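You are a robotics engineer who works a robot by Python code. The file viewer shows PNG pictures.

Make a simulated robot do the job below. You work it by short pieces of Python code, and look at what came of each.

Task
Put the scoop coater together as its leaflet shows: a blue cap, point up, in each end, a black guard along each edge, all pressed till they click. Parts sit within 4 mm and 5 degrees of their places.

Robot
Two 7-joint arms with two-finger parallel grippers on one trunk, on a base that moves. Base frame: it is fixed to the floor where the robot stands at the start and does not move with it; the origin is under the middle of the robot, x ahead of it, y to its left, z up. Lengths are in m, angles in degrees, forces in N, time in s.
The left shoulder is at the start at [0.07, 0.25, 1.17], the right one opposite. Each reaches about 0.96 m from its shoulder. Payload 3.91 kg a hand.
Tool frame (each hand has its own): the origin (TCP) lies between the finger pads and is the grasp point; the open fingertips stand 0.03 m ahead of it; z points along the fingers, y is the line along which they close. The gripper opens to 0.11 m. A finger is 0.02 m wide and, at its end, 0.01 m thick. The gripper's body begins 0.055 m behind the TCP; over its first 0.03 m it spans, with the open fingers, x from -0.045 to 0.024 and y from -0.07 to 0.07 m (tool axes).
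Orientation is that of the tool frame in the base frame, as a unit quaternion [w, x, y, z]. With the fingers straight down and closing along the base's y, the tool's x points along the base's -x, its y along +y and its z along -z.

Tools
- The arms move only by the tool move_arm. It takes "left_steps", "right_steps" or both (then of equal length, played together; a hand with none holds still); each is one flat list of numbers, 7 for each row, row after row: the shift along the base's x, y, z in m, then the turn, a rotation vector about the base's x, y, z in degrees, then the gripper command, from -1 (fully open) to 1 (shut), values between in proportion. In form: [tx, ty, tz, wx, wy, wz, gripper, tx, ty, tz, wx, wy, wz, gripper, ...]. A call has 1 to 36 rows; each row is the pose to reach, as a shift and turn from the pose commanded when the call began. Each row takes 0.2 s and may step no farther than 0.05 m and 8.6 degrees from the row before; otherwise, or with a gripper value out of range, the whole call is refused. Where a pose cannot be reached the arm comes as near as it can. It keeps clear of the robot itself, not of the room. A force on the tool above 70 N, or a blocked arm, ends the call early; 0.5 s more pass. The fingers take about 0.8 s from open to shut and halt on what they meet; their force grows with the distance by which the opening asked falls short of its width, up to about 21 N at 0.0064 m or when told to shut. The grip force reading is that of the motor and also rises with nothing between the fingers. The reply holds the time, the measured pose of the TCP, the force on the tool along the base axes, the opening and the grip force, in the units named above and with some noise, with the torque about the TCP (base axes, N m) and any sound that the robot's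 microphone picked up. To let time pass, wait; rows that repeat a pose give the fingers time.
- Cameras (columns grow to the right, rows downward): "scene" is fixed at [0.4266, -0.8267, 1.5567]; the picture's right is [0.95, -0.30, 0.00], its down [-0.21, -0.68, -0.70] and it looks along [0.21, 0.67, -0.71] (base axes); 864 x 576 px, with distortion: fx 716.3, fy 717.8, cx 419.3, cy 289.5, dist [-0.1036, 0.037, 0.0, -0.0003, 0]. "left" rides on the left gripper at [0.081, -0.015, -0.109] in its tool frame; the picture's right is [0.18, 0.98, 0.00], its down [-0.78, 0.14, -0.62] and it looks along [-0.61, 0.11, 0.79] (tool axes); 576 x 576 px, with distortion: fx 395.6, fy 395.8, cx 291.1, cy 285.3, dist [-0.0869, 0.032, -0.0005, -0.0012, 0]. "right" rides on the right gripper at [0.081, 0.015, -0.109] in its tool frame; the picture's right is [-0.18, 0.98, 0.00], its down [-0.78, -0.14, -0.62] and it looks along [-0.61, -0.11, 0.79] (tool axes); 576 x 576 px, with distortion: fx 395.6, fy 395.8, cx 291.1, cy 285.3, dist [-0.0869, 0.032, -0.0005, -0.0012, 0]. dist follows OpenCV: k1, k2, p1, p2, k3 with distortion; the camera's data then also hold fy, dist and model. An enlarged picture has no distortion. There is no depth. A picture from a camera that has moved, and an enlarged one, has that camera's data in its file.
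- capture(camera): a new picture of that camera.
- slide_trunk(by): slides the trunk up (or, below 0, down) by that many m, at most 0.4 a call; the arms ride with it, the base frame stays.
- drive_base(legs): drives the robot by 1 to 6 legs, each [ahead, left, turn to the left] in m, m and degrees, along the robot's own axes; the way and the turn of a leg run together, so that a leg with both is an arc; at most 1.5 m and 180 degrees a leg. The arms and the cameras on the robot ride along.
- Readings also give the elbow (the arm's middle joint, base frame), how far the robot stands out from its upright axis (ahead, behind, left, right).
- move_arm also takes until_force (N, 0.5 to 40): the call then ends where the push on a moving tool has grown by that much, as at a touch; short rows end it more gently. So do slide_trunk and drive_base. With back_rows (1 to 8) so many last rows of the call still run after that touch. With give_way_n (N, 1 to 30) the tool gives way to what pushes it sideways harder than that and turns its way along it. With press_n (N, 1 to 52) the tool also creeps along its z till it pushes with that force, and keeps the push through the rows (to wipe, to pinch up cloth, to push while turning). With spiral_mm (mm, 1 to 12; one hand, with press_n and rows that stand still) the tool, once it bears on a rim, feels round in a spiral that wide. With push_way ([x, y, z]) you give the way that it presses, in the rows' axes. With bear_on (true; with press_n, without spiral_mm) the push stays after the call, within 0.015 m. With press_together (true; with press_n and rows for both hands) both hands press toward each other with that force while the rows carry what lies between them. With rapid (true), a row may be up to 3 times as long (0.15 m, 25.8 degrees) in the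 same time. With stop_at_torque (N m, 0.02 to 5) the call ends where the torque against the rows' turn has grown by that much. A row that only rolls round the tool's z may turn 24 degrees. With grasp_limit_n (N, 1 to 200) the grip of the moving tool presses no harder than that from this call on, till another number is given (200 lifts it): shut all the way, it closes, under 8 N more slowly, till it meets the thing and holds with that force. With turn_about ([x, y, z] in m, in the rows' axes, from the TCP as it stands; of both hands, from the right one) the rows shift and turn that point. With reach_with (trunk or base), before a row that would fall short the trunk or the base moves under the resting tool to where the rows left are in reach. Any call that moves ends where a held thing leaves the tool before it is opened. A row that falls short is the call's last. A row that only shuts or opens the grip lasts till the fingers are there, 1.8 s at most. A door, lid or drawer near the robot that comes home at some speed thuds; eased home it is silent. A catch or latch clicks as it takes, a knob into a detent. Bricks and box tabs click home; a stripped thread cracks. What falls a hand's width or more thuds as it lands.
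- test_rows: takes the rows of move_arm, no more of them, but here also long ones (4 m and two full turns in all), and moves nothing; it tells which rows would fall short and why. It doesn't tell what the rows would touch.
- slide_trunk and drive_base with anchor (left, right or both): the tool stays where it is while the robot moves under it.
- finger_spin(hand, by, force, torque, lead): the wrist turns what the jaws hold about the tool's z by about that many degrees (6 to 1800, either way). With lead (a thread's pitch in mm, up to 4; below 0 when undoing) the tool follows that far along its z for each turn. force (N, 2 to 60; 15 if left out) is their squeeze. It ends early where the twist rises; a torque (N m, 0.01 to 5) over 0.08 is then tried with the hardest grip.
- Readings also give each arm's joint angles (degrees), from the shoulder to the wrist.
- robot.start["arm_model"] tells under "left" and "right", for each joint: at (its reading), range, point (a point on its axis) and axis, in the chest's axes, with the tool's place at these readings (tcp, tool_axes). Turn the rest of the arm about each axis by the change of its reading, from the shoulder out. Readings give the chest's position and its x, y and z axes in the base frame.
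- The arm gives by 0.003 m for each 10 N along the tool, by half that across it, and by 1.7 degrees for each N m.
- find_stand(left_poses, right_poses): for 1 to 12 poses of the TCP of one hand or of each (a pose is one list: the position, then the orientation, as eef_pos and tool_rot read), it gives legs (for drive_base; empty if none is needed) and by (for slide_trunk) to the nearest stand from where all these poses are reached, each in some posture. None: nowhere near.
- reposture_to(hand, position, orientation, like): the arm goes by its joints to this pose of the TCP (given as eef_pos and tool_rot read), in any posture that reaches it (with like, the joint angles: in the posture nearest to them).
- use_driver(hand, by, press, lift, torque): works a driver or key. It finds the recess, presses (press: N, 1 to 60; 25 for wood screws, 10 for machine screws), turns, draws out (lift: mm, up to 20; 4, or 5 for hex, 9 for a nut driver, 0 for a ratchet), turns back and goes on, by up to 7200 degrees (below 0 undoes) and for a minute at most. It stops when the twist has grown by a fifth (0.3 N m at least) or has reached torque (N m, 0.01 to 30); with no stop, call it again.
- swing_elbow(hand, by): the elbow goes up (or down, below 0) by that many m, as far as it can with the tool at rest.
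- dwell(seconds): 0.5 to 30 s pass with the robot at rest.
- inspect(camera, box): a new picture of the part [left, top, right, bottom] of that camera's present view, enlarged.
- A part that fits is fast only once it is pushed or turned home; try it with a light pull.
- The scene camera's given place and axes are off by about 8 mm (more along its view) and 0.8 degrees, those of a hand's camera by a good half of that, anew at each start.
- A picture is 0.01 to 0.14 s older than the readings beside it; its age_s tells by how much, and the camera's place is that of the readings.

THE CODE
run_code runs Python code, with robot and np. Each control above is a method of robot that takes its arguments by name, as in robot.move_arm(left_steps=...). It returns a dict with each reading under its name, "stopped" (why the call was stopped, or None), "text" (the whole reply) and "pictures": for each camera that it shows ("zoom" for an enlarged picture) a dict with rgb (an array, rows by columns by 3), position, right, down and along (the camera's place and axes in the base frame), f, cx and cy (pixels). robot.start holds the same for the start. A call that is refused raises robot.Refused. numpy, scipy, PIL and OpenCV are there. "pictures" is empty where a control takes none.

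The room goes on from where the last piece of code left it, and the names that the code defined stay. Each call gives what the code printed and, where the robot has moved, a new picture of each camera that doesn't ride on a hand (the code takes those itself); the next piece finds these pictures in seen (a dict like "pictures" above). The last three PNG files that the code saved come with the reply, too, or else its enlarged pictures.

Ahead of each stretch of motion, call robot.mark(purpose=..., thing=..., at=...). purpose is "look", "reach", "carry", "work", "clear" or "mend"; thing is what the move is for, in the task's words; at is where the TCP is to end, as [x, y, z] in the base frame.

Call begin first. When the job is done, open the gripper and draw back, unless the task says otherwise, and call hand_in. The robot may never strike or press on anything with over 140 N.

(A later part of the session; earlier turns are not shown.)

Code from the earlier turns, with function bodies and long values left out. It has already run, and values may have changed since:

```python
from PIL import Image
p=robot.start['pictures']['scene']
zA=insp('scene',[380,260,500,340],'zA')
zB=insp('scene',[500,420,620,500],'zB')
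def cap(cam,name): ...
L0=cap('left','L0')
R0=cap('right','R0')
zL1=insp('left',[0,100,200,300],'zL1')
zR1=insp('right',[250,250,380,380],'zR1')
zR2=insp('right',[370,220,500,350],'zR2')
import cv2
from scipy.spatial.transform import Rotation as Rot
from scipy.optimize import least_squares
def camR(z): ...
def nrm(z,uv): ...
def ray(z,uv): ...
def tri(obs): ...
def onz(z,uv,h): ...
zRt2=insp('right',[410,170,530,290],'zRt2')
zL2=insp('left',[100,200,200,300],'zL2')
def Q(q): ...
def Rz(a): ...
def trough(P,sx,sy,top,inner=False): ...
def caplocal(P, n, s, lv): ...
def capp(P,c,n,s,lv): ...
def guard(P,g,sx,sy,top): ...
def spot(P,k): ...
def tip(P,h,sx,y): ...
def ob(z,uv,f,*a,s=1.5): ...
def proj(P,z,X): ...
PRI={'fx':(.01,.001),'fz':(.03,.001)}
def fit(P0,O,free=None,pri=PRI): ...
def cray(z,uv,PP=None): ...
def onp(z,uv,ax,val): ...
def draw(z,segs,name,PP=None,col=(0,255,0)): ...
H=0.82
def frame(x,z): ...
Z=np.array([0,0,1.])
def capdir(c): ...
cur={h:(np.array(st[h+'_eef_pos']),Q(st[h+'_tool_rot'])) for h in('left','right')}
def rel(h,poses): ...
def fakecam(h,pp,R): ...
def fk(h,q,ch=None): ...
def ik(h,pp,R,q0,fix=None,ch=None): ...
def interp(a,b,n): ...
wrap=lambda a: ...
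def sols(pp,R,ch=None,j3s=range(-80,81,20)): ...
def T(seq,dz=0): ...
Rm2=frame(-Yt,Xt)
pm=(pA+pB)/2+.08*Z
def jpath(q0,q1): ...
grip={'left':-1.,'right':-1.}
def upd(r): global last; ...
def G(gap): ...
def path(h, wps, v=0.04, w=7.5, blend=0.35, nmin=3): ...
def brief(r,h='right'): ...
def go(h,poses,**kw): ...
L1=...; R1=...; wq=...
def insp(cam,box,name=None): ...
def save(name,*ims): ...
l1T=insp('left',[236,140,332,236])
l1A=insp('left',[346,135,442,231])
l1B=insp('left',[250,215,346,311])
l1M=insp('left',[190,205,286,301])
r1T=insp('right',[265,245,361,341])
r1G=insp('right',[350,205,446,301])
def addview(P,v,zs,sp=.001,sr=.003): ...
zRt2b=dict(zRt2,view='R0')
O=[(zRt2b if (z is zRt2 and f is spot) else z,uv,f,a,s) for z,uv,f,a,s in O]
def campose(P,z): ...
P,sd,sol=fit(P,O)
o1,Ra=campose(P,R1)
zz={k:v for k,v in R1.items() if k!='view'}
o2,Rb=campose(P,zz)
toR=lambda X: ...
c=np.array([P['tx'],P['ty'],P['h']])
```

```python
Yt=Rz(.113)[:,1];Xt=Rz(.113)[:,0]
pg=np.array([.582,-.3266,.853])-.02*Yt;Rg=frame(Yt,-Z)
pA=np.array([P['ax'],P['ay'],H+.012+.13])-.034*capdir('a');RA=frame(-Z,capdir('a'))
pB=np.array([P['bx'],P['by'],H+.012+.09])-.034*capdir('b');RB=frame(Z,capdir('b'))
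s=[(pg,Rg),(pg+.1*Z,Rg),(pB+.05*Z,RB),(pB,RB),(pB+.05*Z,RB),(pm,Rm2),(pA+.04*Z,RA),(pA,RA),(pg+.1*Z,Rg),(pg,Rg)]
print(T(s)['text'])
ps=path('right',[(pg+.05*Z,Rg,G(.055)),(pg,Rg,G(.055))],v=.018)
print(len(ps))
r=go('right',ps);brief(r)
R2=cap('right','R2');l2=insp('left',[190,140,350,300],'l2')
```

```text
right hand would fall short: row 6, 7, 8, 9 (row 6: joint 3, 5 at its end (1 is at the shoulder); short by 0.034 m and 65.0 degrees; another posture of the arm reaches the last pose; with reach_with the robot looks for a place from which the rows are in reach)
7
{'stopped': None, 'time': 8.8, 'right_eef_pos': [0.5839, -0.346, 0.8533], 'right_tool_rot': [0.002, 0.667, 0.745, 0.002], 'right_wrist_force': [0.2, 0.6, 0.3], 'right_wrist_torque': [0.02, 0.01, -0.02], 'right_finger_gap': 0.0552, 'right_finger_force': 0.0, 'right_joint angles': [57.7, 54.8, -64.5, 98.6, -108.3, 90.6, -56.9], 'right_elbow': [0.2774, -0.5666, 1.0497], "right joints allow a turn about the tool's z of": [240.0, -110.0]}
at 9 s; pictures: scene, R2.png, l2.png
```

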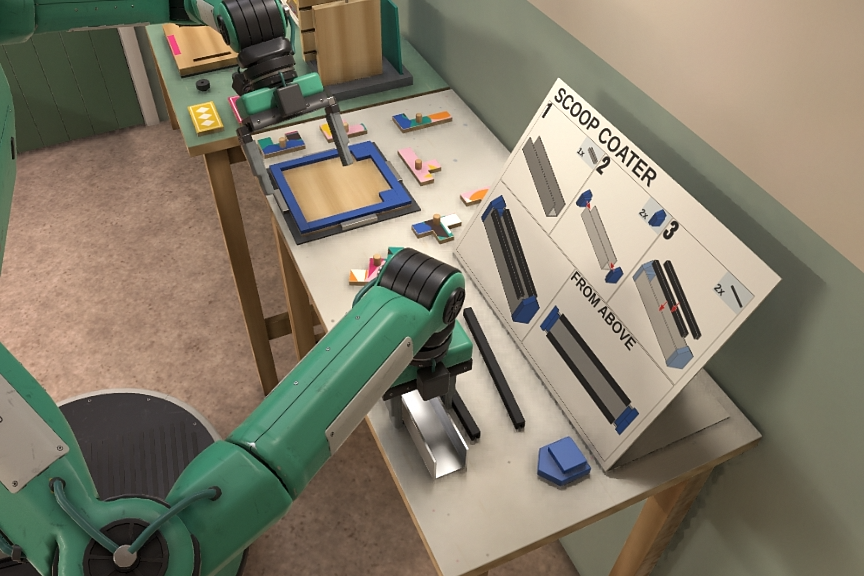

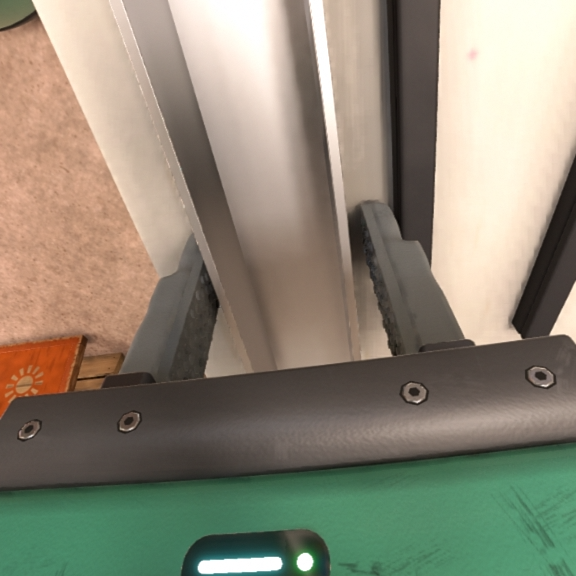

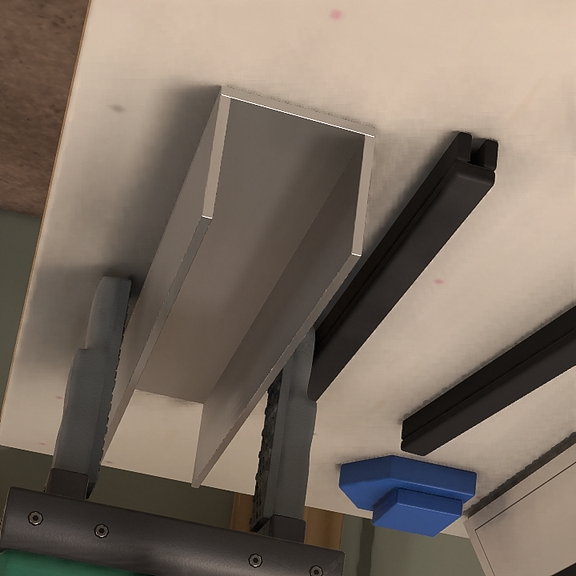

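```python
def step(h,rows,**kw):
    flat=[float(v) for row in rows for v in row];r=robot.move_arm(**{h+'_steps':flat},**kw);grip[h]=rows[-1][6];return upd(r)
r=step('right',[[0,0,0,0,0,0,1]]);brief(r)
gT=insp('left',[236,140,332,236]);gT['view']='L1';gC=insp('scene',[405,410,525,490]);gR=cap('right','gR');gR['cam']='right';g_pose=cur['right']
save('a',gT,gC)
qn=np.array(r['right_joint angles'])
ql,_=ik('right',pg+.12*Z,Rg,qn,(2,qn[2]));q2,_=ik('right',pB+.05*Z,RB,[41,69,-56,96,-49,-20,-57],(2,qn[2]));print(ql.round(),q2.round())
jp=[]
for t in np.linspace(0,1,13):
    a,M,_=fk('right',ql+(q2-ql)*t);jp.append((a,Rot.from_matrix(M)))
tail=[(pB,RB),(pB+.05*Z,RB),(pm,Rm2),(pA+.04*Z,RA),(pA,RA),(pg+.1*Z,Rg),(pg,Rg)]
print(T(jp+tail)['text'])
```

```text
{'stopped': None, 'time': 9.7, 'right_eef_pos': [0.5841, -0.3461, 0.8532], 'right_tool_rot': [0.001, 0.666, 0.746, 0.001], 'right_wrist_force': [0.1, 0.6, 0.9], 'right_mean force': [0.29, 0.24, 0.42], 'right_wrist_torque': [0.01, -0.03, 0.0], 'right_finger_gap': 0.0438, 'right_finger_force': 21.2, 'right_joint angles': [57.7, 54.8, -64.5, 98.5, -108.2, 90.6, -57.0], 'right_elbow': [0.2774, -0.5666, 1.0497], "right joints allow a turn about the tool's z of": [240.0, -110.0]}
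[ 70.  56. -64. 101. -99. 101. -55.] [ 47.  69. -64.  95. -54. -22. -50.]
right hand would fall short: row 16, 17, 18, 19 (row 16: joint 3, 5 at its end (1 is at the shoulder); short by 0.034 m and 65.0 degrees; another posture of the arm reaches the last pose; with reach_with the robot looks for a place from which the rows are in reach)
at 10 s; pictures: scene, gR.png, a.png
```

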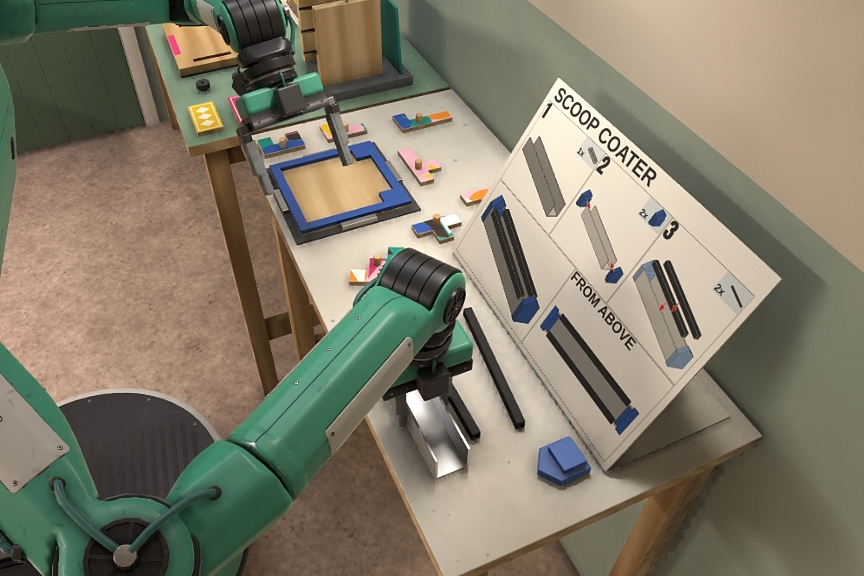

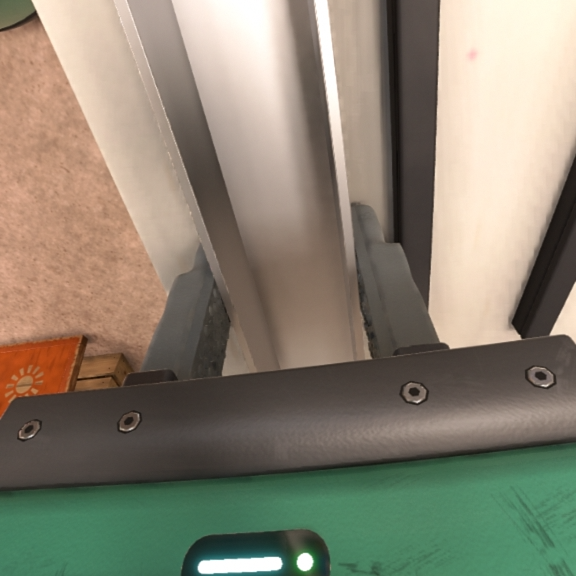

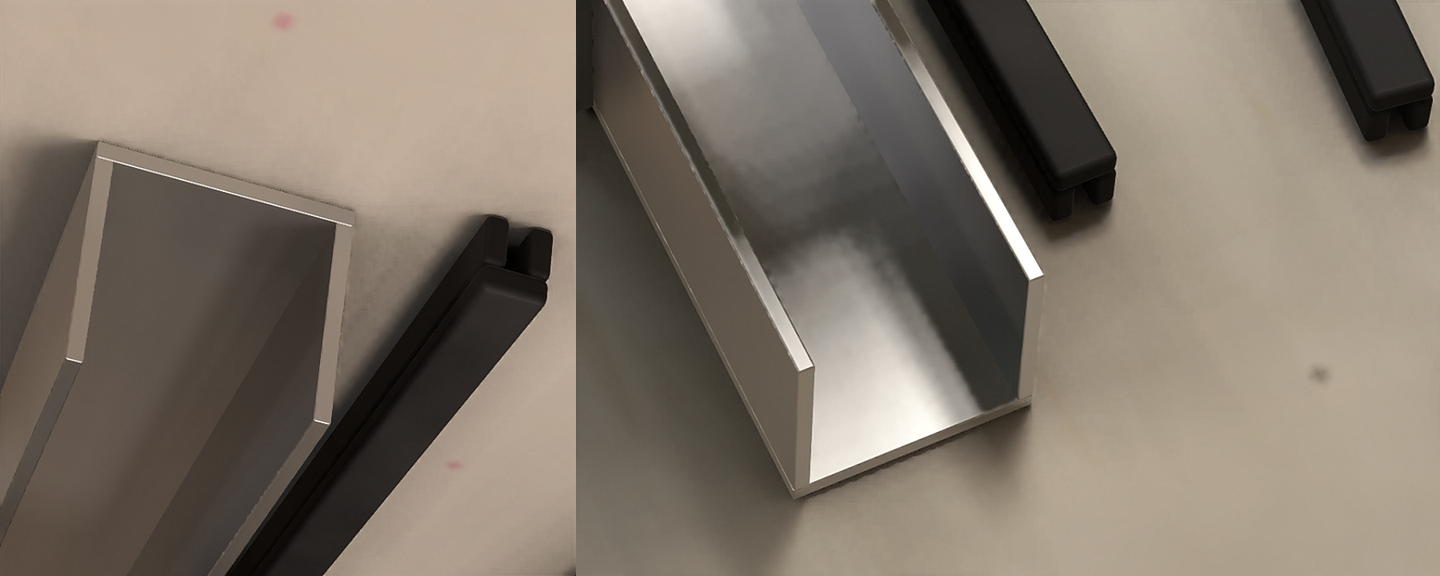

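```python
Og=[]
for uv,a in [((100,141),(-1,1,0)),((355,212),(1,1,0)),((113,160),(-1,1,0,1)),((336,222),(1,1,0,1)),((66,359),(-1,1,1)),((82,363),(-1,1,1,1)),((314,420),(1,1,1,1)),((330,424),(1,1,1))]: Og.append((gT,np.array(uv),trough,a,1.5))
for uv,a in [((219,498),(-1,-1,0)),((456,403),(1,-1,0)),((222,371),(-1,-1,1)),((238,366),(-1,-1,1,1)),((453,280),(1,-1,1,1)),((468,275),(1,-1,1)),((235,482),(-1,-1,0,1))]: Og.append((gC,np.array(uv),trough,a,1.5))
Pg,_,s_=fit(P,Og,['tx','ty','ta']);print([Pg[k] for k in('tx','ty','ta')],s_.fun.round(1))
# trough frame: origin bottom centre, x across, y along, z to open side
tin_p=g_pose[1].inv().apply(np.array([Pg['tx'],Pg['ty'],Pg['h']])-g_pose[0]);tin_R=g_pose[1].inv()*Rot.from_euler('z',Pg['ta']);print(tin_p,tin_R.as_matrix())
def seat(c,end,up=0,PP=None):
    PP=PP or P
    u=Rz(PP[c+'a'])[:,0];y=-end*Z;Rt=Rot.from_matrix(np.array([np.cross(y,u),y,u]).T)
    return np.array([PP[c+'x'],PP[c+'y'],PP['h']+PP['T']+PP['TL']/2+up]),Rt
def tool_for(pt,Rt): R=Rt*tin_R.inv();return pt-R.apply(tin_p),R
pBh,RBh=tool_for(*seat('b',-1,.025));print(pBh)
pl=pg+np.array([.01,-.02,.14])
ql,_=ik('right',pl,Rg,qn,(2,qn[2]));q2,_=ik('right',pBh,RBh,[41,69,-56,96,-49,-20,-57],(2,-62));print(ql.round(),q2.round())
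cs=np.array([[x,y,z] for x in(-.022,.022) for y in(-.11,.11) for z in(0,.04)])
for t in np.linspace(0,1,11):
    a,M,_=fk('right',ql+(q2-ql)*t);W=a+(tin_p+tin_R.apply(cs))@M.T;i=W[:,2].argmin()
    d=(W-[.768,-.489,.82])@Xt-(W[:,2]-.82)*np.tan(np.radians(20))
    print(a,W[i],round(-d.max(),3))
for n,uv in dict(tl=(559,78),tr=(780,279)).items():
    o,d=cray(p,uv);b=np.array([.724,-.0815,.82]) if n=='tl' else np.array([.768,-.489,.82]);X=o+d*((b-o)@Yt)/(d@Yt);print(n,X,np.degrees(np.arctan2((X-b)@Xt,X[2]-.82)))
```

```text
[np.float64(0.5826205870062705), np.float64(-0.3271115334861501), np.float64(0.11721160006228151)] [-0.6  0.3 -0.3 -0.4  0.4  1.   0.6  0.2 -0.3 -0.9  0.7 -0.6 -0.2 -0.5  0.2 -0.4 -0.6  0.4 -0.1 -0.5  0.4  0.6  0.5 -0.3  0.   0.2  0.4 -0.5 -0.7
  0.8]
[0.019  0.0006 0.0331] [[ 0.004   1.     -0.0002]
 [ 1.     -0.004   0.0028]
 [ 0.0028 -0.0002 -1.    ]]
[ 0.714  -0.4646  0.9471]
[ 73.  57. -64.  98. -98. 102. -58.] [ 43.  67. -62.  93. -59. -23. -46.]
[ 0.5943 -0.3665  0.993 ] [ 0.6274 -0.4542  0.9598] 0.187
[ 0.6095 -0.3442  0.9712] [ 0.5982 -0.4289  0.9209] 0.156
[ 0.625  -0.325   0.9567] [ 0.613  -0.3983  0.8912] 0.13
[ 0.6412 -0.3113  0.9488] [ 0.6288 -0.3708  0.8705] 0.106
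[ 0.6582 -0.3052  0.946 ] [ 0.6464 -0.3492  0.858 ] 0.084
[ 0.6753 -0.3082  0.9467] [ 0.6658 -0.3361  0.852 ] 0.065
[ 0.6915 -0.3212  0.9489] [ 0.6862 -0.3333  0.8507] 0.049
[ 0.7053 -0.3442  0.9512] [ 0.7063 -0.3423  0.8521] 0.036
[ 0.7149 -0.3768  0.9521] [ 0.7242 -0.3634  0.8544] 0.027
[ 0.7184 -0.4176  0.9509] [ 0.7377 -0.3963  0.856 ] 0.025
[ 0.714  -0.4646  0.9471] [ 0.7046 -0.4443  0.8561] 0.031
tl [ 0.8665 -0.0653  1.0868] 28.25039972674461
tr [ 0.9176 -0.472   1.0801] 30.063281853462904
at 10 s; pictures: none, as the robot has not moved
```

```python
fl=lambda a:[float(v) for v in a]
pBh,RBh=tool_for(*seat('b',-1,.035));pl=pg+np.array([.005,-.015,.14])
robot.mark(purpose='carry',thing='scoop coater trough, its end onto the first blue cap',at=fl(tool_for(*seat('b',-1))[0]))
r=go('right',path('right',[(pg+.04*Z,Rg,1),(pl,Rg,1)],v=.03));brief(r)
c=cap('right','c')
print('image change',np.abs(c['rgb'][250:360,230:370].astype(int)-gR['rgb'][250:360,230:370]).mean())
if r['stopped'] is None and r['right_finger_gap']>.04 and r['right_wrist_force'][2]>-8:
    r=upd(robot.reposture_to(hand='right',position=fl(pBh),orientation=wq(RBh),like=fl(q2)));brief(r)
    c=cap('right','c2');l=cap('left','l')
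```

```text
{'stopped': None, 'time': 11.6, 'right_eef_pos': [0.5897, -0.3618, 0.9941], 'right_tool_rot': [0.001, 0.666, 0.746, 0.001], 'right_wrist_force': [0.5, 0.1, -2.2], 'right_wrist_torque': [-0.03, 0.02, 0.03], 'right_finger_gap': 0.0438, 'right_finger_force': 20.9, 'right_joint angles': [69.0, 56.3, -59.0, 100.0, -99.6, 104.6, -57.2], 'right_elbow': [0.2924, -0.5706, 1.095], "right joints allow a turn about the tool's z of": [230.0, -110.0]}
image change 6.142056277056277
{'stopped': None, 'time': 15.1, 'right_eef_pos': [0.7143, -0.4652, 0.957], 'right_tool_rot': [-0.043, 0.707, 0.039, 0.705], 'right_wrist_force': [0.1, 0.0, -3.1], 'right_wrist_torque': [0.02, 0.03, -0.04], 'right_finger_gap': 0.0438, 'right_finger_force': 21.1, 'right_joint angles': [41.9, 68.2, -59.9, 94.8, -55.2, -22.2, -50.3], 'right_elbow': [0.188, -0.6155, 1.0539]}
at 15 s; pictures: scene, c.png, c2.png, l.png
```

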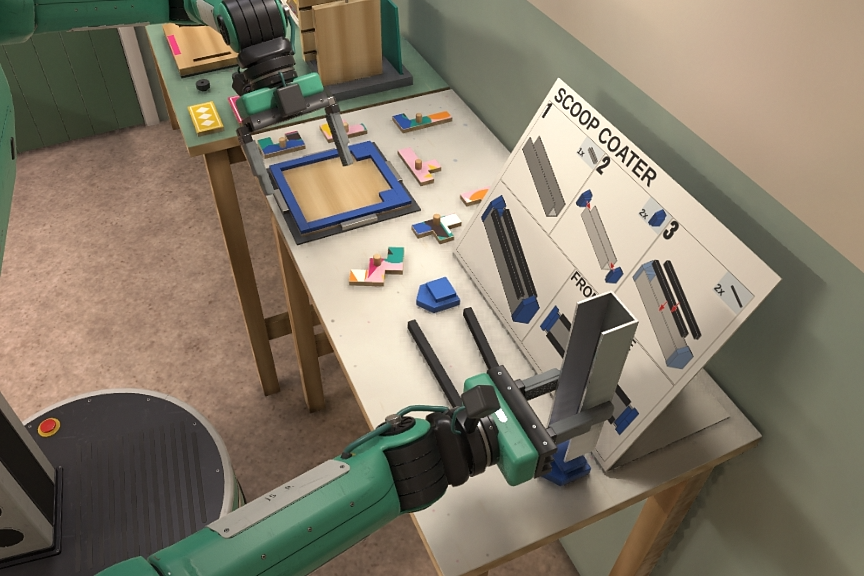

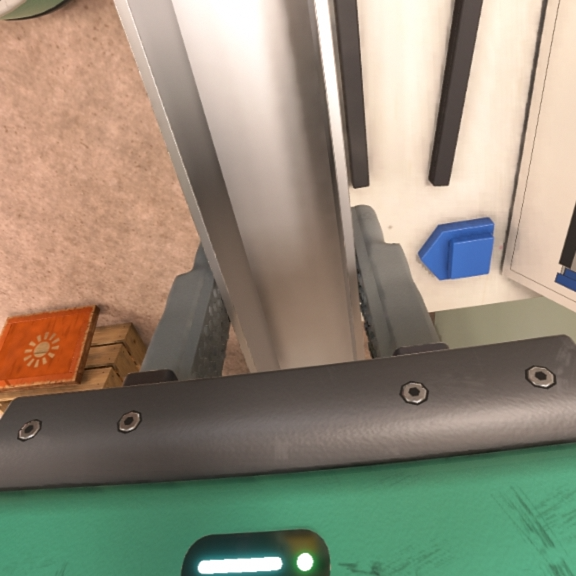

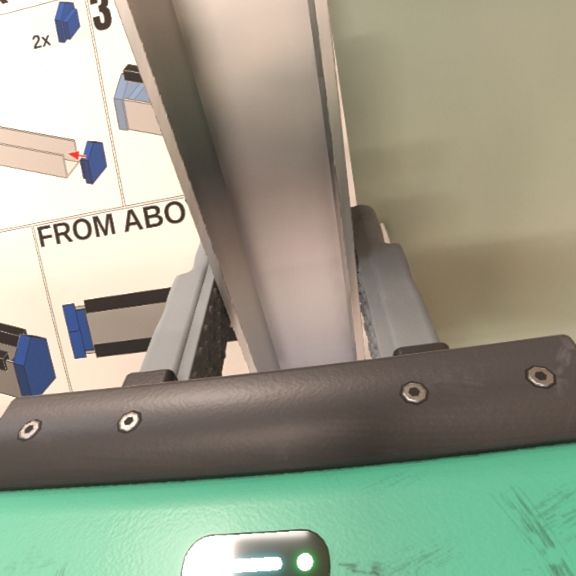

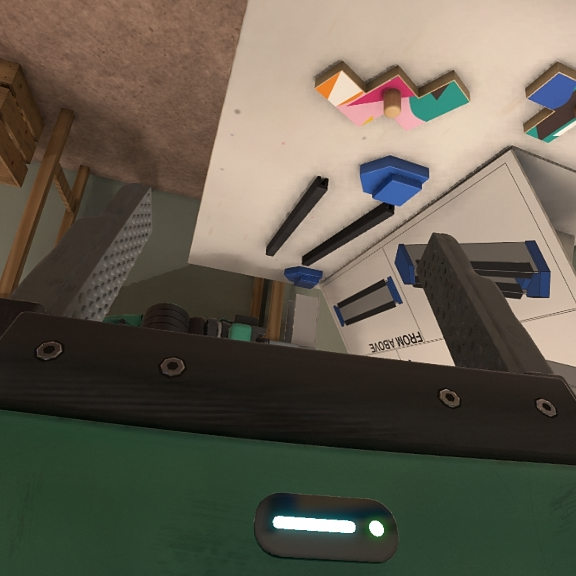

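```python
def lz(box):
    z=insp('left',box);z['view']='L1';return z
sTop=insp('scene',[548,275,668,355]);sBot=insp('scene',[510,410,630,490]);lBot=lz([255,245,351,341])
print(lBot['position'],lBot['along'])
save('a',sTop);save('b',sBot);save('c',cv2.resize(lBot['rgb'],None,fx=1,fy=1))
```

```text
[0.4685 0.1007 1.0402] [ 0.3698 -0.8795 -0.2995]
at 15 s; pictures: a.png, b.png, c.png
```

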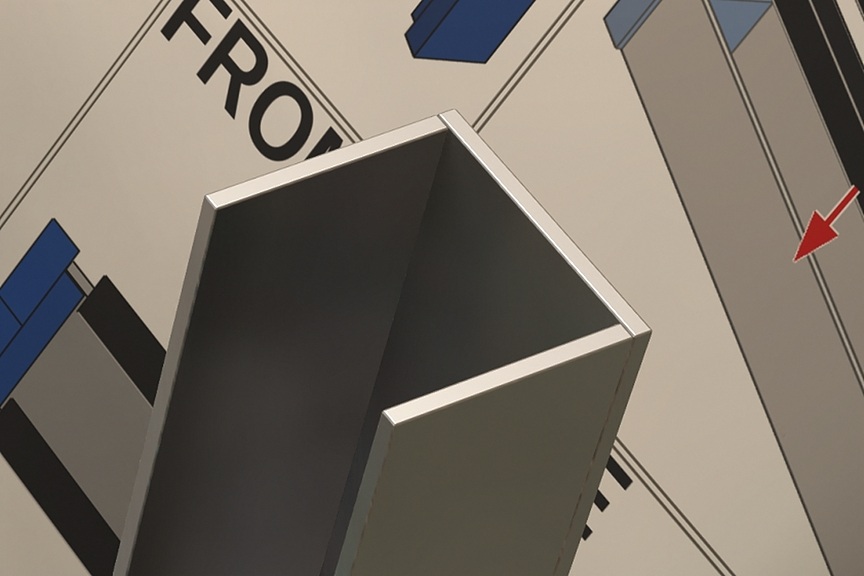

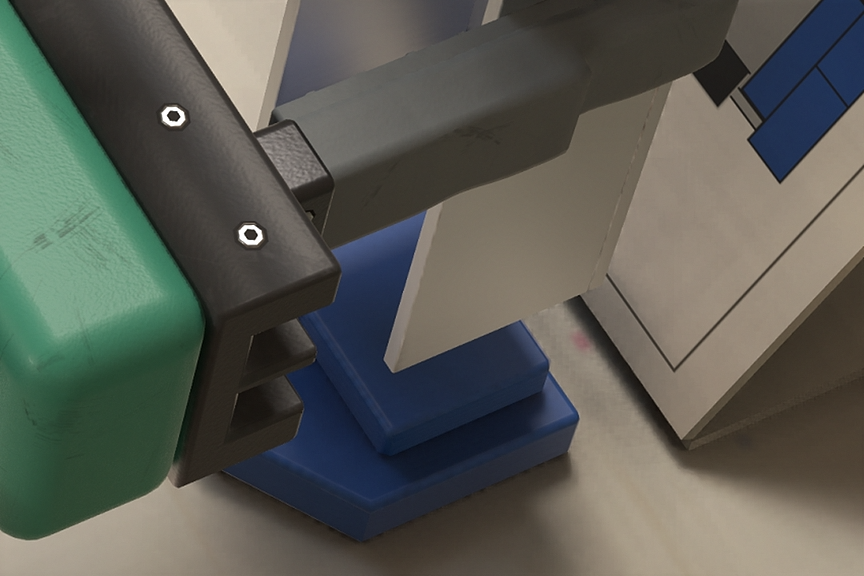

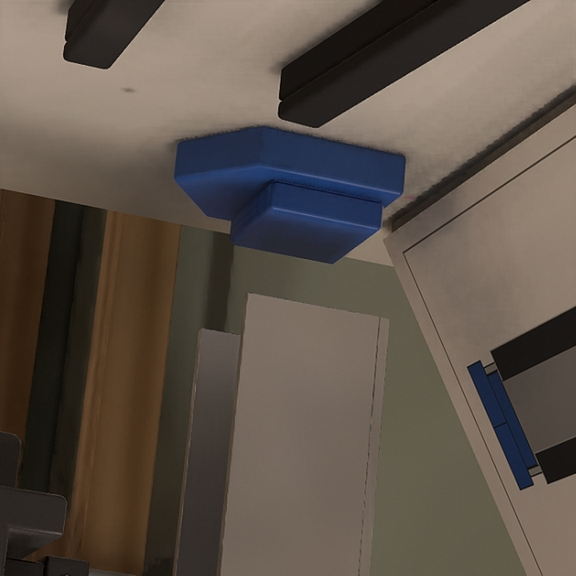

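```python
from scipy.spatial import ConvexHull
from scipy.ndimage import map_coordinates
def projN(P,z,X):
    o,R=campose(P,z);q=(np.atleast_2d(X)-o)@R;x,y=q[:,0]/q[:,2],q[:,1]/q[:,2]
    if z.get('dist') is not None:
        k1,k2,p1,p2,k3=z['dist'];r2=x*x+y*y;f=1+k1*r2+k2*r2*r2
        x,y=x*f+2*p1*x*y+p2*(r2+2*x*x),y*f+p1*(r2+2*y*y)+2*p2*x*y
    return np.c_[z['f']*x+z['cx'],z.get('fy',z['f'])*y+z['cy']],q[:,2]
def capin(P):
    r=P['cr'];W=P['W']/2-r;m=(P['Hp']-P['Hs'])/(P['W']/2);Hp=P['Hp']-r*np.hypot(1,m);Hs=Hp-m*W
    a=[[u,v,w] for u,v in((r,W),(r,-W),(Hs,W),(Hs,-W),(Hp,0)) for w in(r,P['T']-r)]
    b=[[u,v,w] for u in(P['u0']+r,P['u1']-r) for v in(P['Wp']/2-r,r-P['Wp']/2) for w in(P['T']+r,P['T']+P['D']-r)]
    return np.array(a),np.array(b)
def sdf(poly,pts):
    a=poly;b=np.roll(poly,-1,0);e=b-a;w=pts[:,None]-a;t=np.clip((w*e).sum(2)/(e*e).sum(1),0,1)
    d=np.linalg.norm(w-t[...,None]*e,axis=2).min(1);ins=((e[:,0]*w[...,1]-e[:,1]*w[...,0])>0).all(1);return np.where(ins,-d,d)
def capsd(P,c,z,pts):
    out=[]
    for V in capin(P):
        uv,d=projN(P,z,np.array([P[c+'x'],P[c+'y'],P['h']])+V@Rz(P[c+'a']).T);out.append(sdf(uv[ConvexHull(uv).vertices],pts)-P['cr']*z['f']/d.mean())
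    return np.minimum(*out)
def bluepts(P,c,z,th=7):
    im=z['rgb'].astype(np.float32);b=(im[...,2]-im[...,0])/(im.sum(2)+20)
    b=cv2.resize(b,None,fx=4,fy=4,interpolation=cv2.INTER_LINEAR)
    cs,_=cv2.findContours((b>.09).astype(np.uint8),cv2.RETR_EXTERNAL,cv2.CHAIN_APPROX_NONE)
    q=(np.vstack([k[:,0] for k in cs if len(k)>400])[::30]+.5)/4-.5
    return q[np.abs(capsd(P,c,z,q))<th]
P['cr']=.0012;PRI['cr']=(.0012,.0005)
SIL=[(c,z,bluepts(P,c,z)) for c,z in(('a',zA),('a',l1A),('a',zL2),('b',zB),('b',l1B),('b',zR1))]
O2=[(z,uv,f,a,s*(2.5 if f is capp else 1)) for z,uv,f,a,s in O]
def tloc(P,sx,sy,top,inner=False): return np.array([sx*(P['TW']/2-(P['tw'] if inner else 0)),sy*P['TL']/2,P['TH'] if top else (P['tf'] if inner else 0)])
HP={}
def hpose(P,k):
    pp,R=HP[k];e=np.array([P[f'{k}_{i}'] for i in range(6)]);dR=Rot.from_rotvec(e[3:]);return pp+e[:3]+(dR*R).apply(tin_p),dR*R*tin_R
def held(P,k,*a): pt,Rt=hpose(P,k);return pt+Rt.apply(tloc(P,*a))
def newheld(k): HP[k]=cur['right'];addview(P,k,[],.002,.01)
newheld('h1')
for z,uv,a in [(sTop,(206,196),(-1,1,1)),(sTop,(216,209),(-1,1,1,1)),(sTop,(455,109),(-1,1,0)),(sTop,(449,128),(-1,1,0,1)),(sTop,(652,330),(1,1,0)),(sTop,(621,324),(1,1,0,1)),(sTop,(383,411),(1,1,1,1)),(sTop,(394,425),(1,1,1)),(sBot,(393,373),(1,-1,1)),(sBot,(383,360),(1,-1,1,1)),(sBot,(605,287),(1,-1,0)),(lBot,(248,293),(-1,-1,1)),(lBot,(389,319),(-1,-1,0)),(lBot,(201,328),(1,-1,1,1))]: O2.append((z,np.array(uv,float),held,('h1',)+a,1.2))
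def fit2(P0,O,SIL=(),free=None,extra=None):
    ks=list(P0) if free is None else free
    def res(x):
        P=dict(P0);P.update(zip(ks,x))
        r=[(proj(P,z,f(P,*a))-uv)/s for z,uv,f,a,s in O]+[capsd(P,c,z,q)/2.5 for c,z,q in SIL]
        if extra: r+=extra(P)
        r.append([(P[k]-m)/s for k,(m,s) in PRI.items() if k in ks]);return np.concatenate(r)
    sol=least_squares(res,[P0[k] for k in ks],x_scale='jac',loss='soft_l1',max_nfev=25)
    P=dict(P0);P.update(zip(ks,sol.x));sd=np.sqrt(np.diag(np.linalg.pinv(sol.jac.T@sol.jac)))
    return P,dict(zip(ks,sd)),sol
PRI['TL']=(.22,.0002)
P,sd,sol=fit2(P,O2,SIL)
print({k:round(float(v),4) for k,v in P.items() if not k.startswith('s')})
for c,z,q in SIL: e=capsd(P,c,z,q);print(c,len(q),e.mean().round(2),e.std().round(2))
for z,uv,f,a,s in O2:
    if f is held: print(a,(proj(P,z,f(P,*a))-uv).round(1),end='; ')
def offs(k,c,end):
    pt,Rt=hpose(P,k);ps_,Rs=seat(c,end);l=np.array([0,end*P['TL']/2,.02])
    d=pt+Rt.apply(l)-ps_-Rs.apply(l);w=(Rt*Rs.inv()).as_rotvec(degrees=True);print('\nend offset mm',d*1000,'rot',w);return d,w
offs('h1','b',-1);print([round(sd[f'h1_{i}'],4) for i in range(6)])
```

```text
{'h': 0.8195, 'tx': 0.5815, 'ty': -0.3277, 'ta': 0.1116, 'TL': 0.2199, 'TW': 0.0437, 'TH': 0.0397, 'tw': 0.0027, 'tf': 0.0029, 'ax': 0.6926, 'ay': -0.1607, 'aa': 3.2482, 'bx': 0.7479, 'by': -0.4627, 'ba': 3.2638, 'W': 0.0489, 'Hs': 0.0408, 'Hp': 0.0575, 'T': 0.0118, 'Wp': 0.0362, 'u0': 0.0031, 'u1': 0.0344, 'D': 0.0087, 'g1x': 0.6277, 'g1y': -0.3029, 'g1a': 0.11, 'g2x': 0.6976, 'g2y': -0.3042, 'g2a': -0.013, 'GL': 0.1997, 'GW': 0.0117, 'GH': 0.0132, 'fx': 0.0096, 'fz': 0.0289, 'left0': -0.0014, 'left1': 0.0028, 'left2': 0.0029, 'left3': 0.0037, 'left4': -0.0051, 'left5': 0.0006, 'right0': 0.0002, 'right1': -0.0041, 'right2':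 0.0055, 'right3': 0.0026, 'right4': 0.0022, 'right5': -0.0034, 'L0_0': 0.0002, 'L0_1': -0.0007, 'L0_2': -0.0003, 'L0_3': 0.0034, 'L0_4': 0.0, 'L0_5': 0.0019, 'R0_0': -0.0002, 'R0_1': 0.0004, 'R0_2': -0.0008, 'R0_3': 0.0009, 'R0_4': 0.0009, 'R0_5': 0.0001, 'L1_0': 0.0017, 'L1_1': -0.0009, 'L1_2': -0.0007, 'L1_3': 0.0011, 'L1_4': 0.0005, 'L1_5': 0.0004, 'R1_0': -0.0002, 'R1_1': 0.001, 'R1_2': -0.0002, 'R1_3': -0.0019, 'R1_4': -0.0013, 'R1_5': 0.0006, 'cr': 0.0006, 'h1_0': 0.0008, 'h1_1': 0.0005, 'h1_2': -0.0003, 'h1_3': -0.0008, 'h1_4': 0.0044, 'h1_5': -0.0015}
a 114 0.04 0.74
a 142 0.2 0.75
a 67 -0.33 1.35
b 138 -0.14 1.29
b 77 -0.23 0.54
b 41 -1.53 2.12
('h1', -1, 1, 1) [-0.9 -0.5]; ('h1', -1, 1, 1, 1) [0.5 0.4]; ('h1', -1, 1, 0) [ 0.5 -0.1]; ('h1', -1, 1, 0, 1) [0.2 0.6]; ('h1', 1, 1, 0) [0.2 0.9]; ('h1', 1, 1, 0, 1) [-0.3 -0.8]; ('h1', 1, 1, 1, 1) [-0.9 -0.7]; ('h1', 1, 1, 1) [0.4 0.3]; ('h1', 1, -1, 1) [0.1 1.2]; ('h1', 1, -1, 1, 1) [0.8 0.3]; ('h1', 1, -1, 0) [-2.4 -1.1]; ('h1', -1, -1, 1) [-0.1  0.1]; ('h1', -1, -1, 0) [0.3 0.1]; ('h1', 1, -1, 1, 1) [0.5 0.5]; 
end offset mm [-0.4617  1.2739 34.4551] rot [ 0.0391  0.3972 -0.2808]
[np.float64(0.0009), np.float64(0.0009), np.float64(0.0012), np.float64(0.0024), np.float64(0.002), np.float64(0.0032)]
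at 15 s; pictures: none, as the robot has not moved
```

```python
def corr(k,c,end,up,bias=.0005):
    pt,Rt=hpose(P,k);ps_,Rs=seat(c,end,up);ps_=ps_+bias*capdir(c)
    dR=Rs*Rt.inv();tcp=HP[k][0];new=ps_+dR.apply(tcp-pt);return new-tcp,dR.as_rotvec(degrees=True)
d,w=corr('h1','b',-1,.0112);print(d,w)
r=step('right',[[*(d*[a,a,b]),*(w*a),1] for a,b in((.5,.3),(1,.7),(1,.92),(1,1))]);brief(r)
sTop2=insp('scene',[545,290,665,370]);sBot2=insp('scene',[510,410,630,490]);lBot2=lz([255,245,351,341])
newheld('h2')
for i in range(6): P[f'h2_{i}']=P[f'h1_{i}']
def tedges(P,k):
    s=[]
    for sx in(-1,1):
        for t,i in((0,0),(1,0),(1,1)): s.append((held(P,k,sx,-1,t,i),held(P,k,sx,1,t,i)))
        for sy in(-1,1): s+=[(held(P,k,sx,sy,0),held(P,k,sx,sy,1)),(held(P,k,sx,sy,0,1),held(P,k,sx,sy,1,1))]
    return s
for z,al in((sTop2,[(-1,1,1),(-1,1,0),(1,1,0),(1,1,1)]),(sBot2,[(1,-1,1),(1,-1,1,1),(1,-1,0)]),(lBot2,[(-1,-1,1),(-1,-1,0),(1,-1,1,1)])):
    print([proj(P,z,held(P,'h2',*a)).round(1) for a in al])
save('a',sTop2);save('b',sBot2);save('c',lBot2)
```

```text
[ 0.0003 -0.0012 -0.0233] [-0.0391 -0.3972  0.2808]
{'stopped': None, 'time': 16.2, 'right_eef_pos': [0.7149, -0.4656, 0.9325], 'right_tool_rot': [-0.043, 0.705, 0.041, 0.707], 'right_wrist_force': [0.1, 0.0, -2.5], 'right_wrist_torque': [0.03, 0.03, -0.01], 'right_finger_gap': 0.0438, 'right_finger_force': 21.3, 'right_joint angles': [38.8, 66.3, -58.3, 92.5, -62.2, -22.7, -45.2], 'right_elbow': [0.1886, -0.6085, 1.0411], "right joints allow a turn about the tool's z of": [360.0, -140.0]}
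[array([196.8, 213.8]), array([441.2, 125.7]), array([632.3, 346.1]), array([380.8, 441.8])]
[array([379.2, 454. ]), array([370.1, 440.3]), array([584.4, 365.3])]
[array([259.9, 206.4]), array([399.4, 234.1]), array([213.7, 246.8])]
at 16 s; pictures: scene, a.png, b.png, c.png
```

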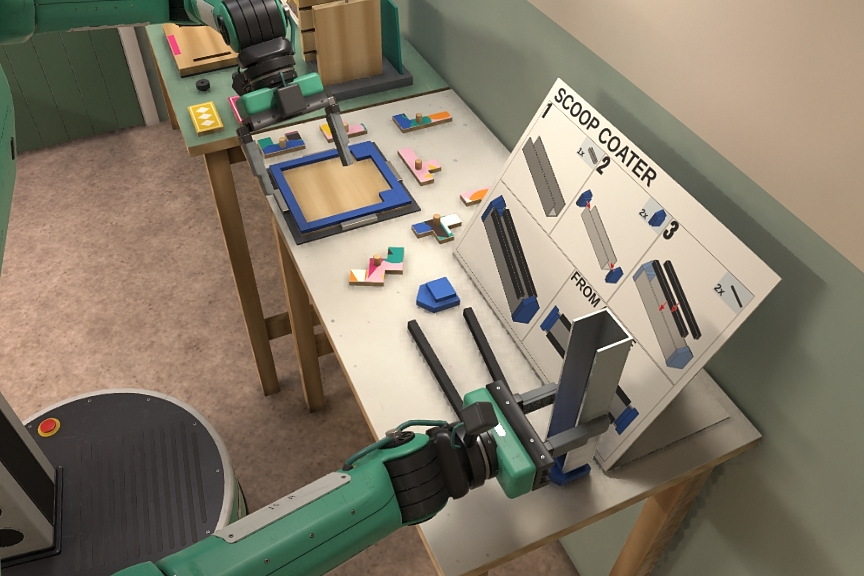

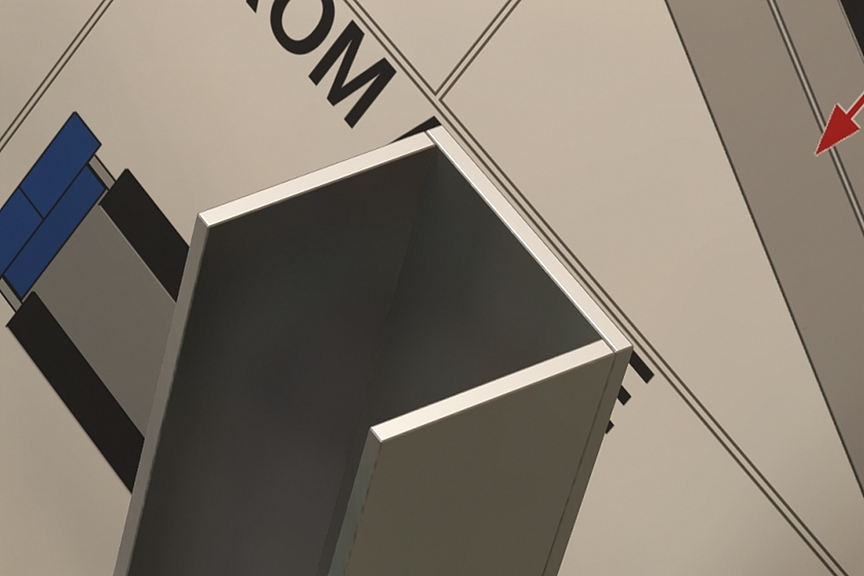

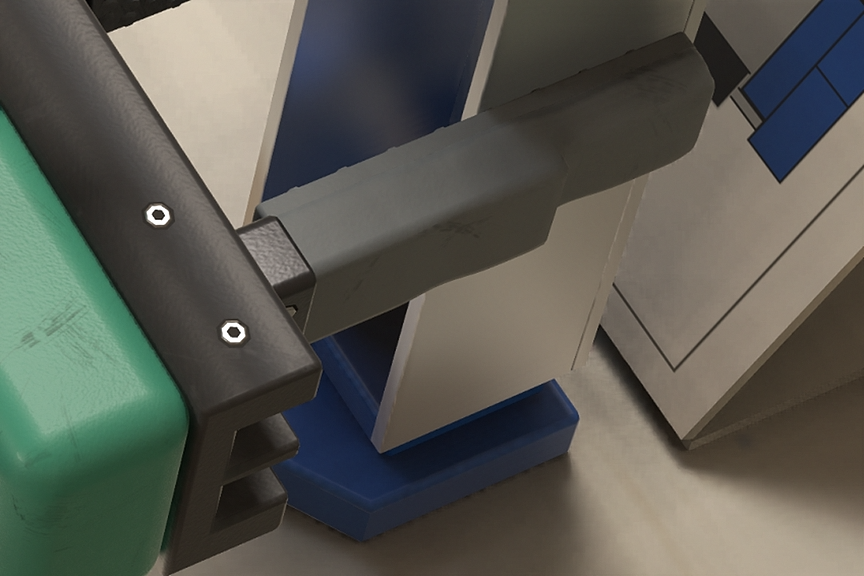

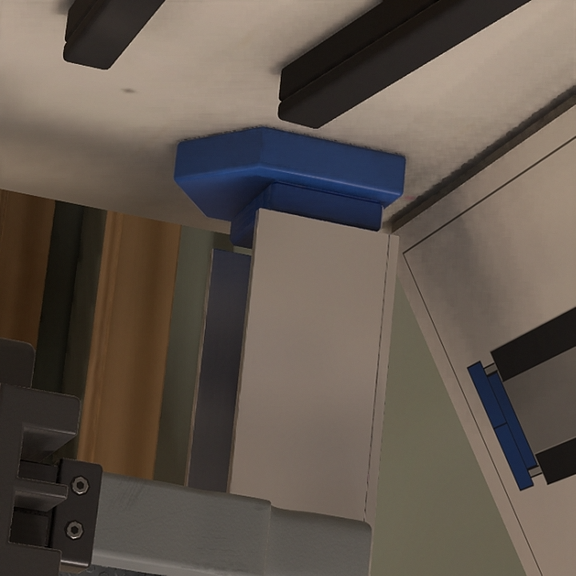

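```python
def fitheld(k,obs):
    global P
    Oh=[(z,np.array(uv,float),held,(k,)+a,1.2) for z,uv,a in obs]
    P,sd,s=fit2(P,Oh,free=[f'{k}_{i}' for i in range(6)]);print(s.fun.round(1),[round(P[f'{k}_{i}'],4) for i in range(6)])
fitheld('h2',[(sTop2,(198,214),(-1,1,1)),(sTop2,(441,126),(-1,1,0)),(sTop2,(632,346),(1,1,0)),(sTop2,(381,442),(1,1,1)),(sBot2,(380,454),(1,-1,1)),(sBot2,(370,440),(1,-1,1,1)),(sBot2,(586,366),(1,-1,0)),(lBot2,(260,208),(-1,-1,1)),(lBot2,(399,236),(-1,-1,0)),(lBot2,(215,248),(1,-1,1,1))])
offs('h2','b',-1);print(corr('h2','b',-1,0))
```

```text
[-0.9 -0.1  0.6 -0.3  0.5  0.3 -0.2  0.1  0.1 -0.   0.9  0.2 -0.3 -0.6 -0.2 -0.3  0.2 -0.4 -1.3 -0.   0.4  0.1 -0.  -0.1  0.3 -0.3] [np.float64(0.0008), np.float64(0.0003), np.float64(-0.0), np.float64(-0.0006), np.float64(0.0034), np.float64(-0.0026)]

end offset mm [ 0.7232  0.4873 10.3415] rot [-0.0884  0.0048 -0.1836]
(array([-0.0002, -0.0006, -0.0103]), array([ 0.0884, -0.0048,  0.1836]))
at 16 s; pictures: none, as the robot has not moved
```

```python
robot.mark(purpose='work',thing='first blue cap, pressed into the trough end till it clicks',at=fl(cur['right'][0]-.0103*Z))
pre_B=cur['right']
r=step('right',[[-.0001,-.0006,-d,.09,0,.18,1] for d in(.001,.003,.005,.007,.009,.0105,.012,.013,.014)],until_force=18);print(r['text'])
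sB3=insp('scene',[510,410,630,490]);lB3=lz([255,245,351,341]);save('a',sB3,lB3)
```

```text
time: 18.2
left_eef_pos: [0.5183, -0.0189, 0.9978]
left_tool_rot: [0.241, 0.573, 0.762, -0.181]
left_wrist_force: [0.1, -0.3, 0.2]
left_wrist_torque: [-0.02, -0.03, 0.0]
left_finger_gap: 0.1102
left_finger_force: 0.1
left_joint angles: [71.1, 30.6, -70.7, 115.7, 74.6, -70.3, 7.2]
left_elbow: [0.4089, 0.4398, 1.0638]
right_eef_pos: [0.7139, -0.4677, 0.9228]
right_tool_rot: [-0.046, 0.704, 0.042, 0.708]
right_wrist_force: [2.4, 0.2, 4.4]
right_wrist_torque: [-0.03, 0.04, -0.02]
right_finger_gap: 0.0438
right_finger_force: 21.2
right_joint angles: [37.3, 65.4, -57.3, 91.0, -66.9, -22.2, -41.3]
right_elbow: [0.1914, -0.6042, 1.0333]
right joints allow a turn about the tool's z of: [360.0, -140.0]
trunk travel left (down, up): [-0.605, 0.335]
robot x, y, heading: [-0.0006, 0.0026, 0.1]
stands out: [0.748, 0.29, 0.513, 0.684]
chest position: [0.0029, -0.002, 1.1688]
chest axes: [[1.0, 0.0001, -0.0032], [-0.0001, 1.0, 0.0008], [0.0032, -0.0008, 1.0]]
heard: snap
at 18 s; pictures: scene, a.png
```

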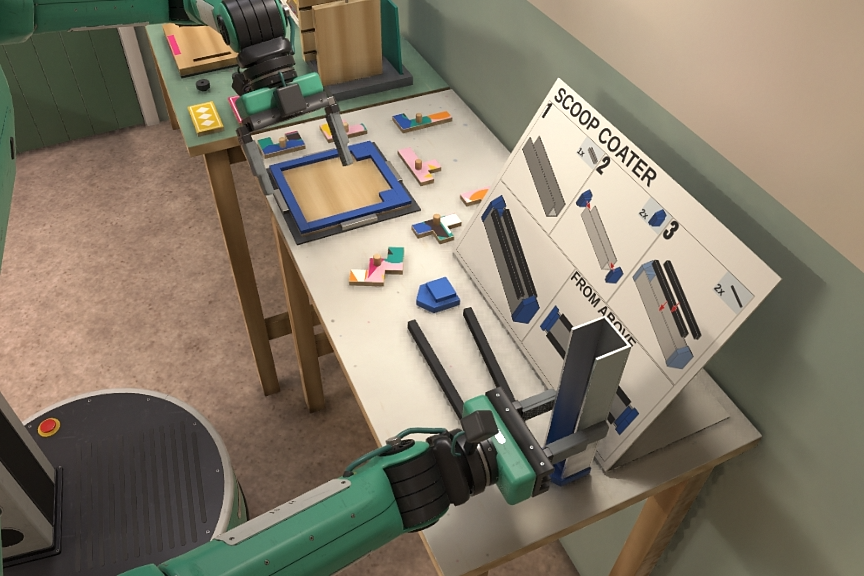

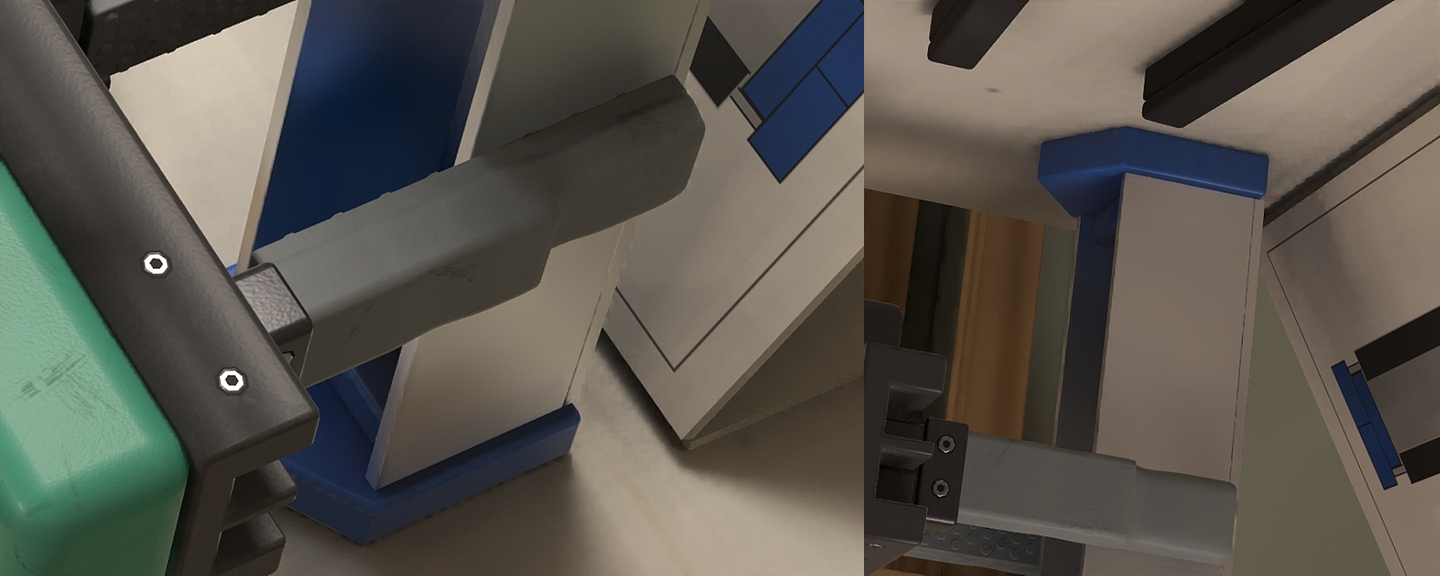

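```python
def brief(r,h='right'):
    print({k:r[k] for k in r if k in('stopped','time','heard') or (k.startswith(h+'_'))})
pAh,RAh=tool_for(*seat('a',1,.022));print(pAh)
p0,R0_=cur['right']
mid=(np.array([.68,-.31,1.01]),frame(-Yt,Xt))
ps=path('right',[(p0+.035*Z,R0_,1),(*mid,1),(pAh+.012*Z,RAh,1),(pAh,RAh,1)],v=.02,w=8.2,blend=.3)
print(len(ps))
cs2=np.array([[x,y,z] for x in(-.025,.025) for y in(-.122,.11) for z in(0,.04)])
print([round(float((a+R.apply(tin_p+tin_R.apply(cs2)))[:,2].min()),3) for a,R,g in ps])
t=robot.test_rows(right_steps=rel('right',ps+[(pAh-.025*Z,RAh,1),(pg+.12*Z,Rg,1),(pg,Rg,1)]))['text'];print(t)
if t.startswith('every'):
    robot.mark(purpose='carry',thing='scoop coater trough, its other end onto the second blue cap',at=fl(tool_for(*seat('a',1))[0]))
    r=go('right',ps);brief(r);l=cap('left','l');c=cap('right','c')
```

```text
[ 0.6598 -0.1649  0.9822]
26
[0.828, 0.843, 0.854, 0.859, 0.864, 0.871, 0.881, 0.892, 0.905, 0.92, 0.937, 0.955, 0.973, 0.975, 0.957, 0.939, 0.922, 0.907, 0.894, 0.883, 0.874, 0.868, 0.865, 0.863, 0.86, 0.853]
every row is in reach
{'stopped': None, 'time': 24.4, 'right_eef_pos': [0.66, -0.1624, 0.9804], 'right_tool_rot': [0.706, -0.039, 0.706, 0.039], 'right_wrist_force': [-0.6, 0.1, -2.6], 'right_wrist_torque': [0.02, 0.03, -0.02], 'right_finger_gap': 0.0438, 'right_finger_force': 21.3, 'right_joint angles': [16.1, 17.3, -24.4, 115.5, -20.2, -41.0, 38.1], 'right_elbow': [0.1925, -0.3617, 0.8054]}
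at 24 s; pictures: scene, l.png, c.png
```

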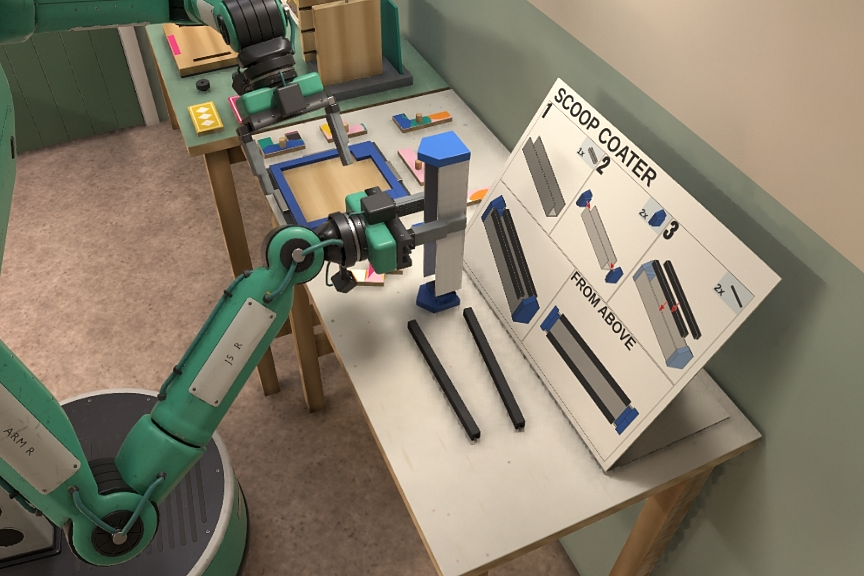

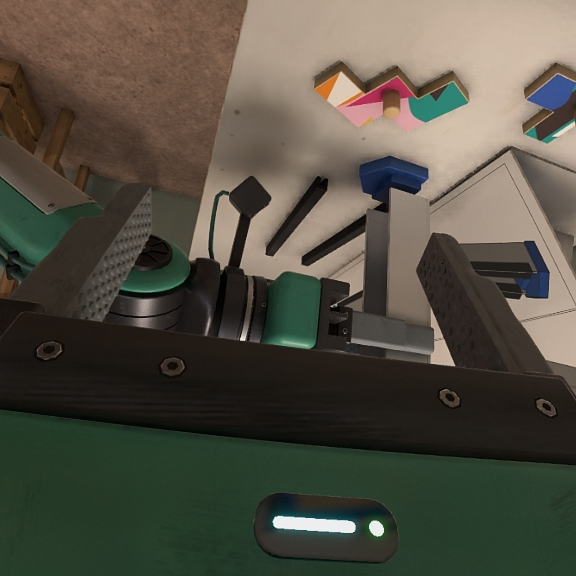

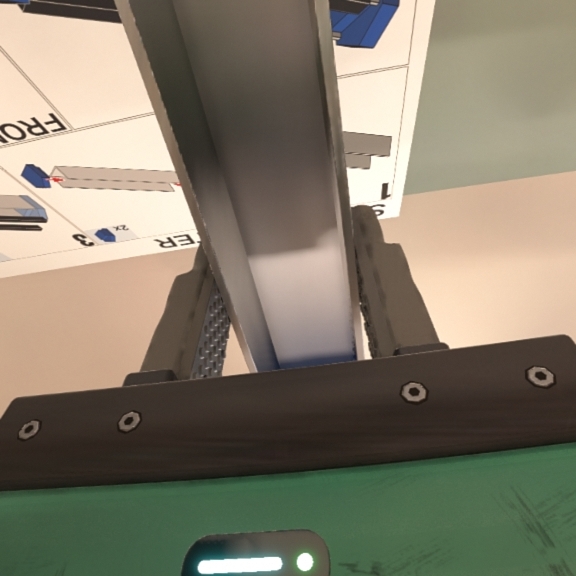

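```python
sA1=insp('scene',[380,245,500,325]);sA1t=insp('scene',[385,115,505,195]);lA1=lz([346,140,442,236]);lA1u=lz([346,230,442,326])
newheld('h3')
print(lA1['position'],lA1['along'],proj(P,lA1,spot(P,'s4')))
for z,al in((sA1,[(-1,1,1),(-1,1,1,1),(-1,1,0),(1,1,1),(1,1,1,1)]),(lA1,[(1,1,1),(1,1,0),(-1,1,1,1),(-1,1,1)])):
    print([proj(P,z,held(P,'h3',*a)).round(1) for a in al])
save('a',sA1);save('c',lA1,lA1u);draw(sA1t,tedges(P,'h3'),'b')
```

```text
[0.4699 0.1011 1.0412] [ 0.3696 -0.8802 -0.2978] [100.191  -14.8169]
[array([387.4, 361.6]), array([381.5, 352.3]), array([572.3, 303. ]), array([296.6, 216.7]), array([302.1, 225.6])]
[array([255.2, 273.5]), array([486.4, 340.9]), array([119.2, 398.5]), array([111.1, 405.9])]
at 24 s; pictures: a.png, c.png, b.png
```

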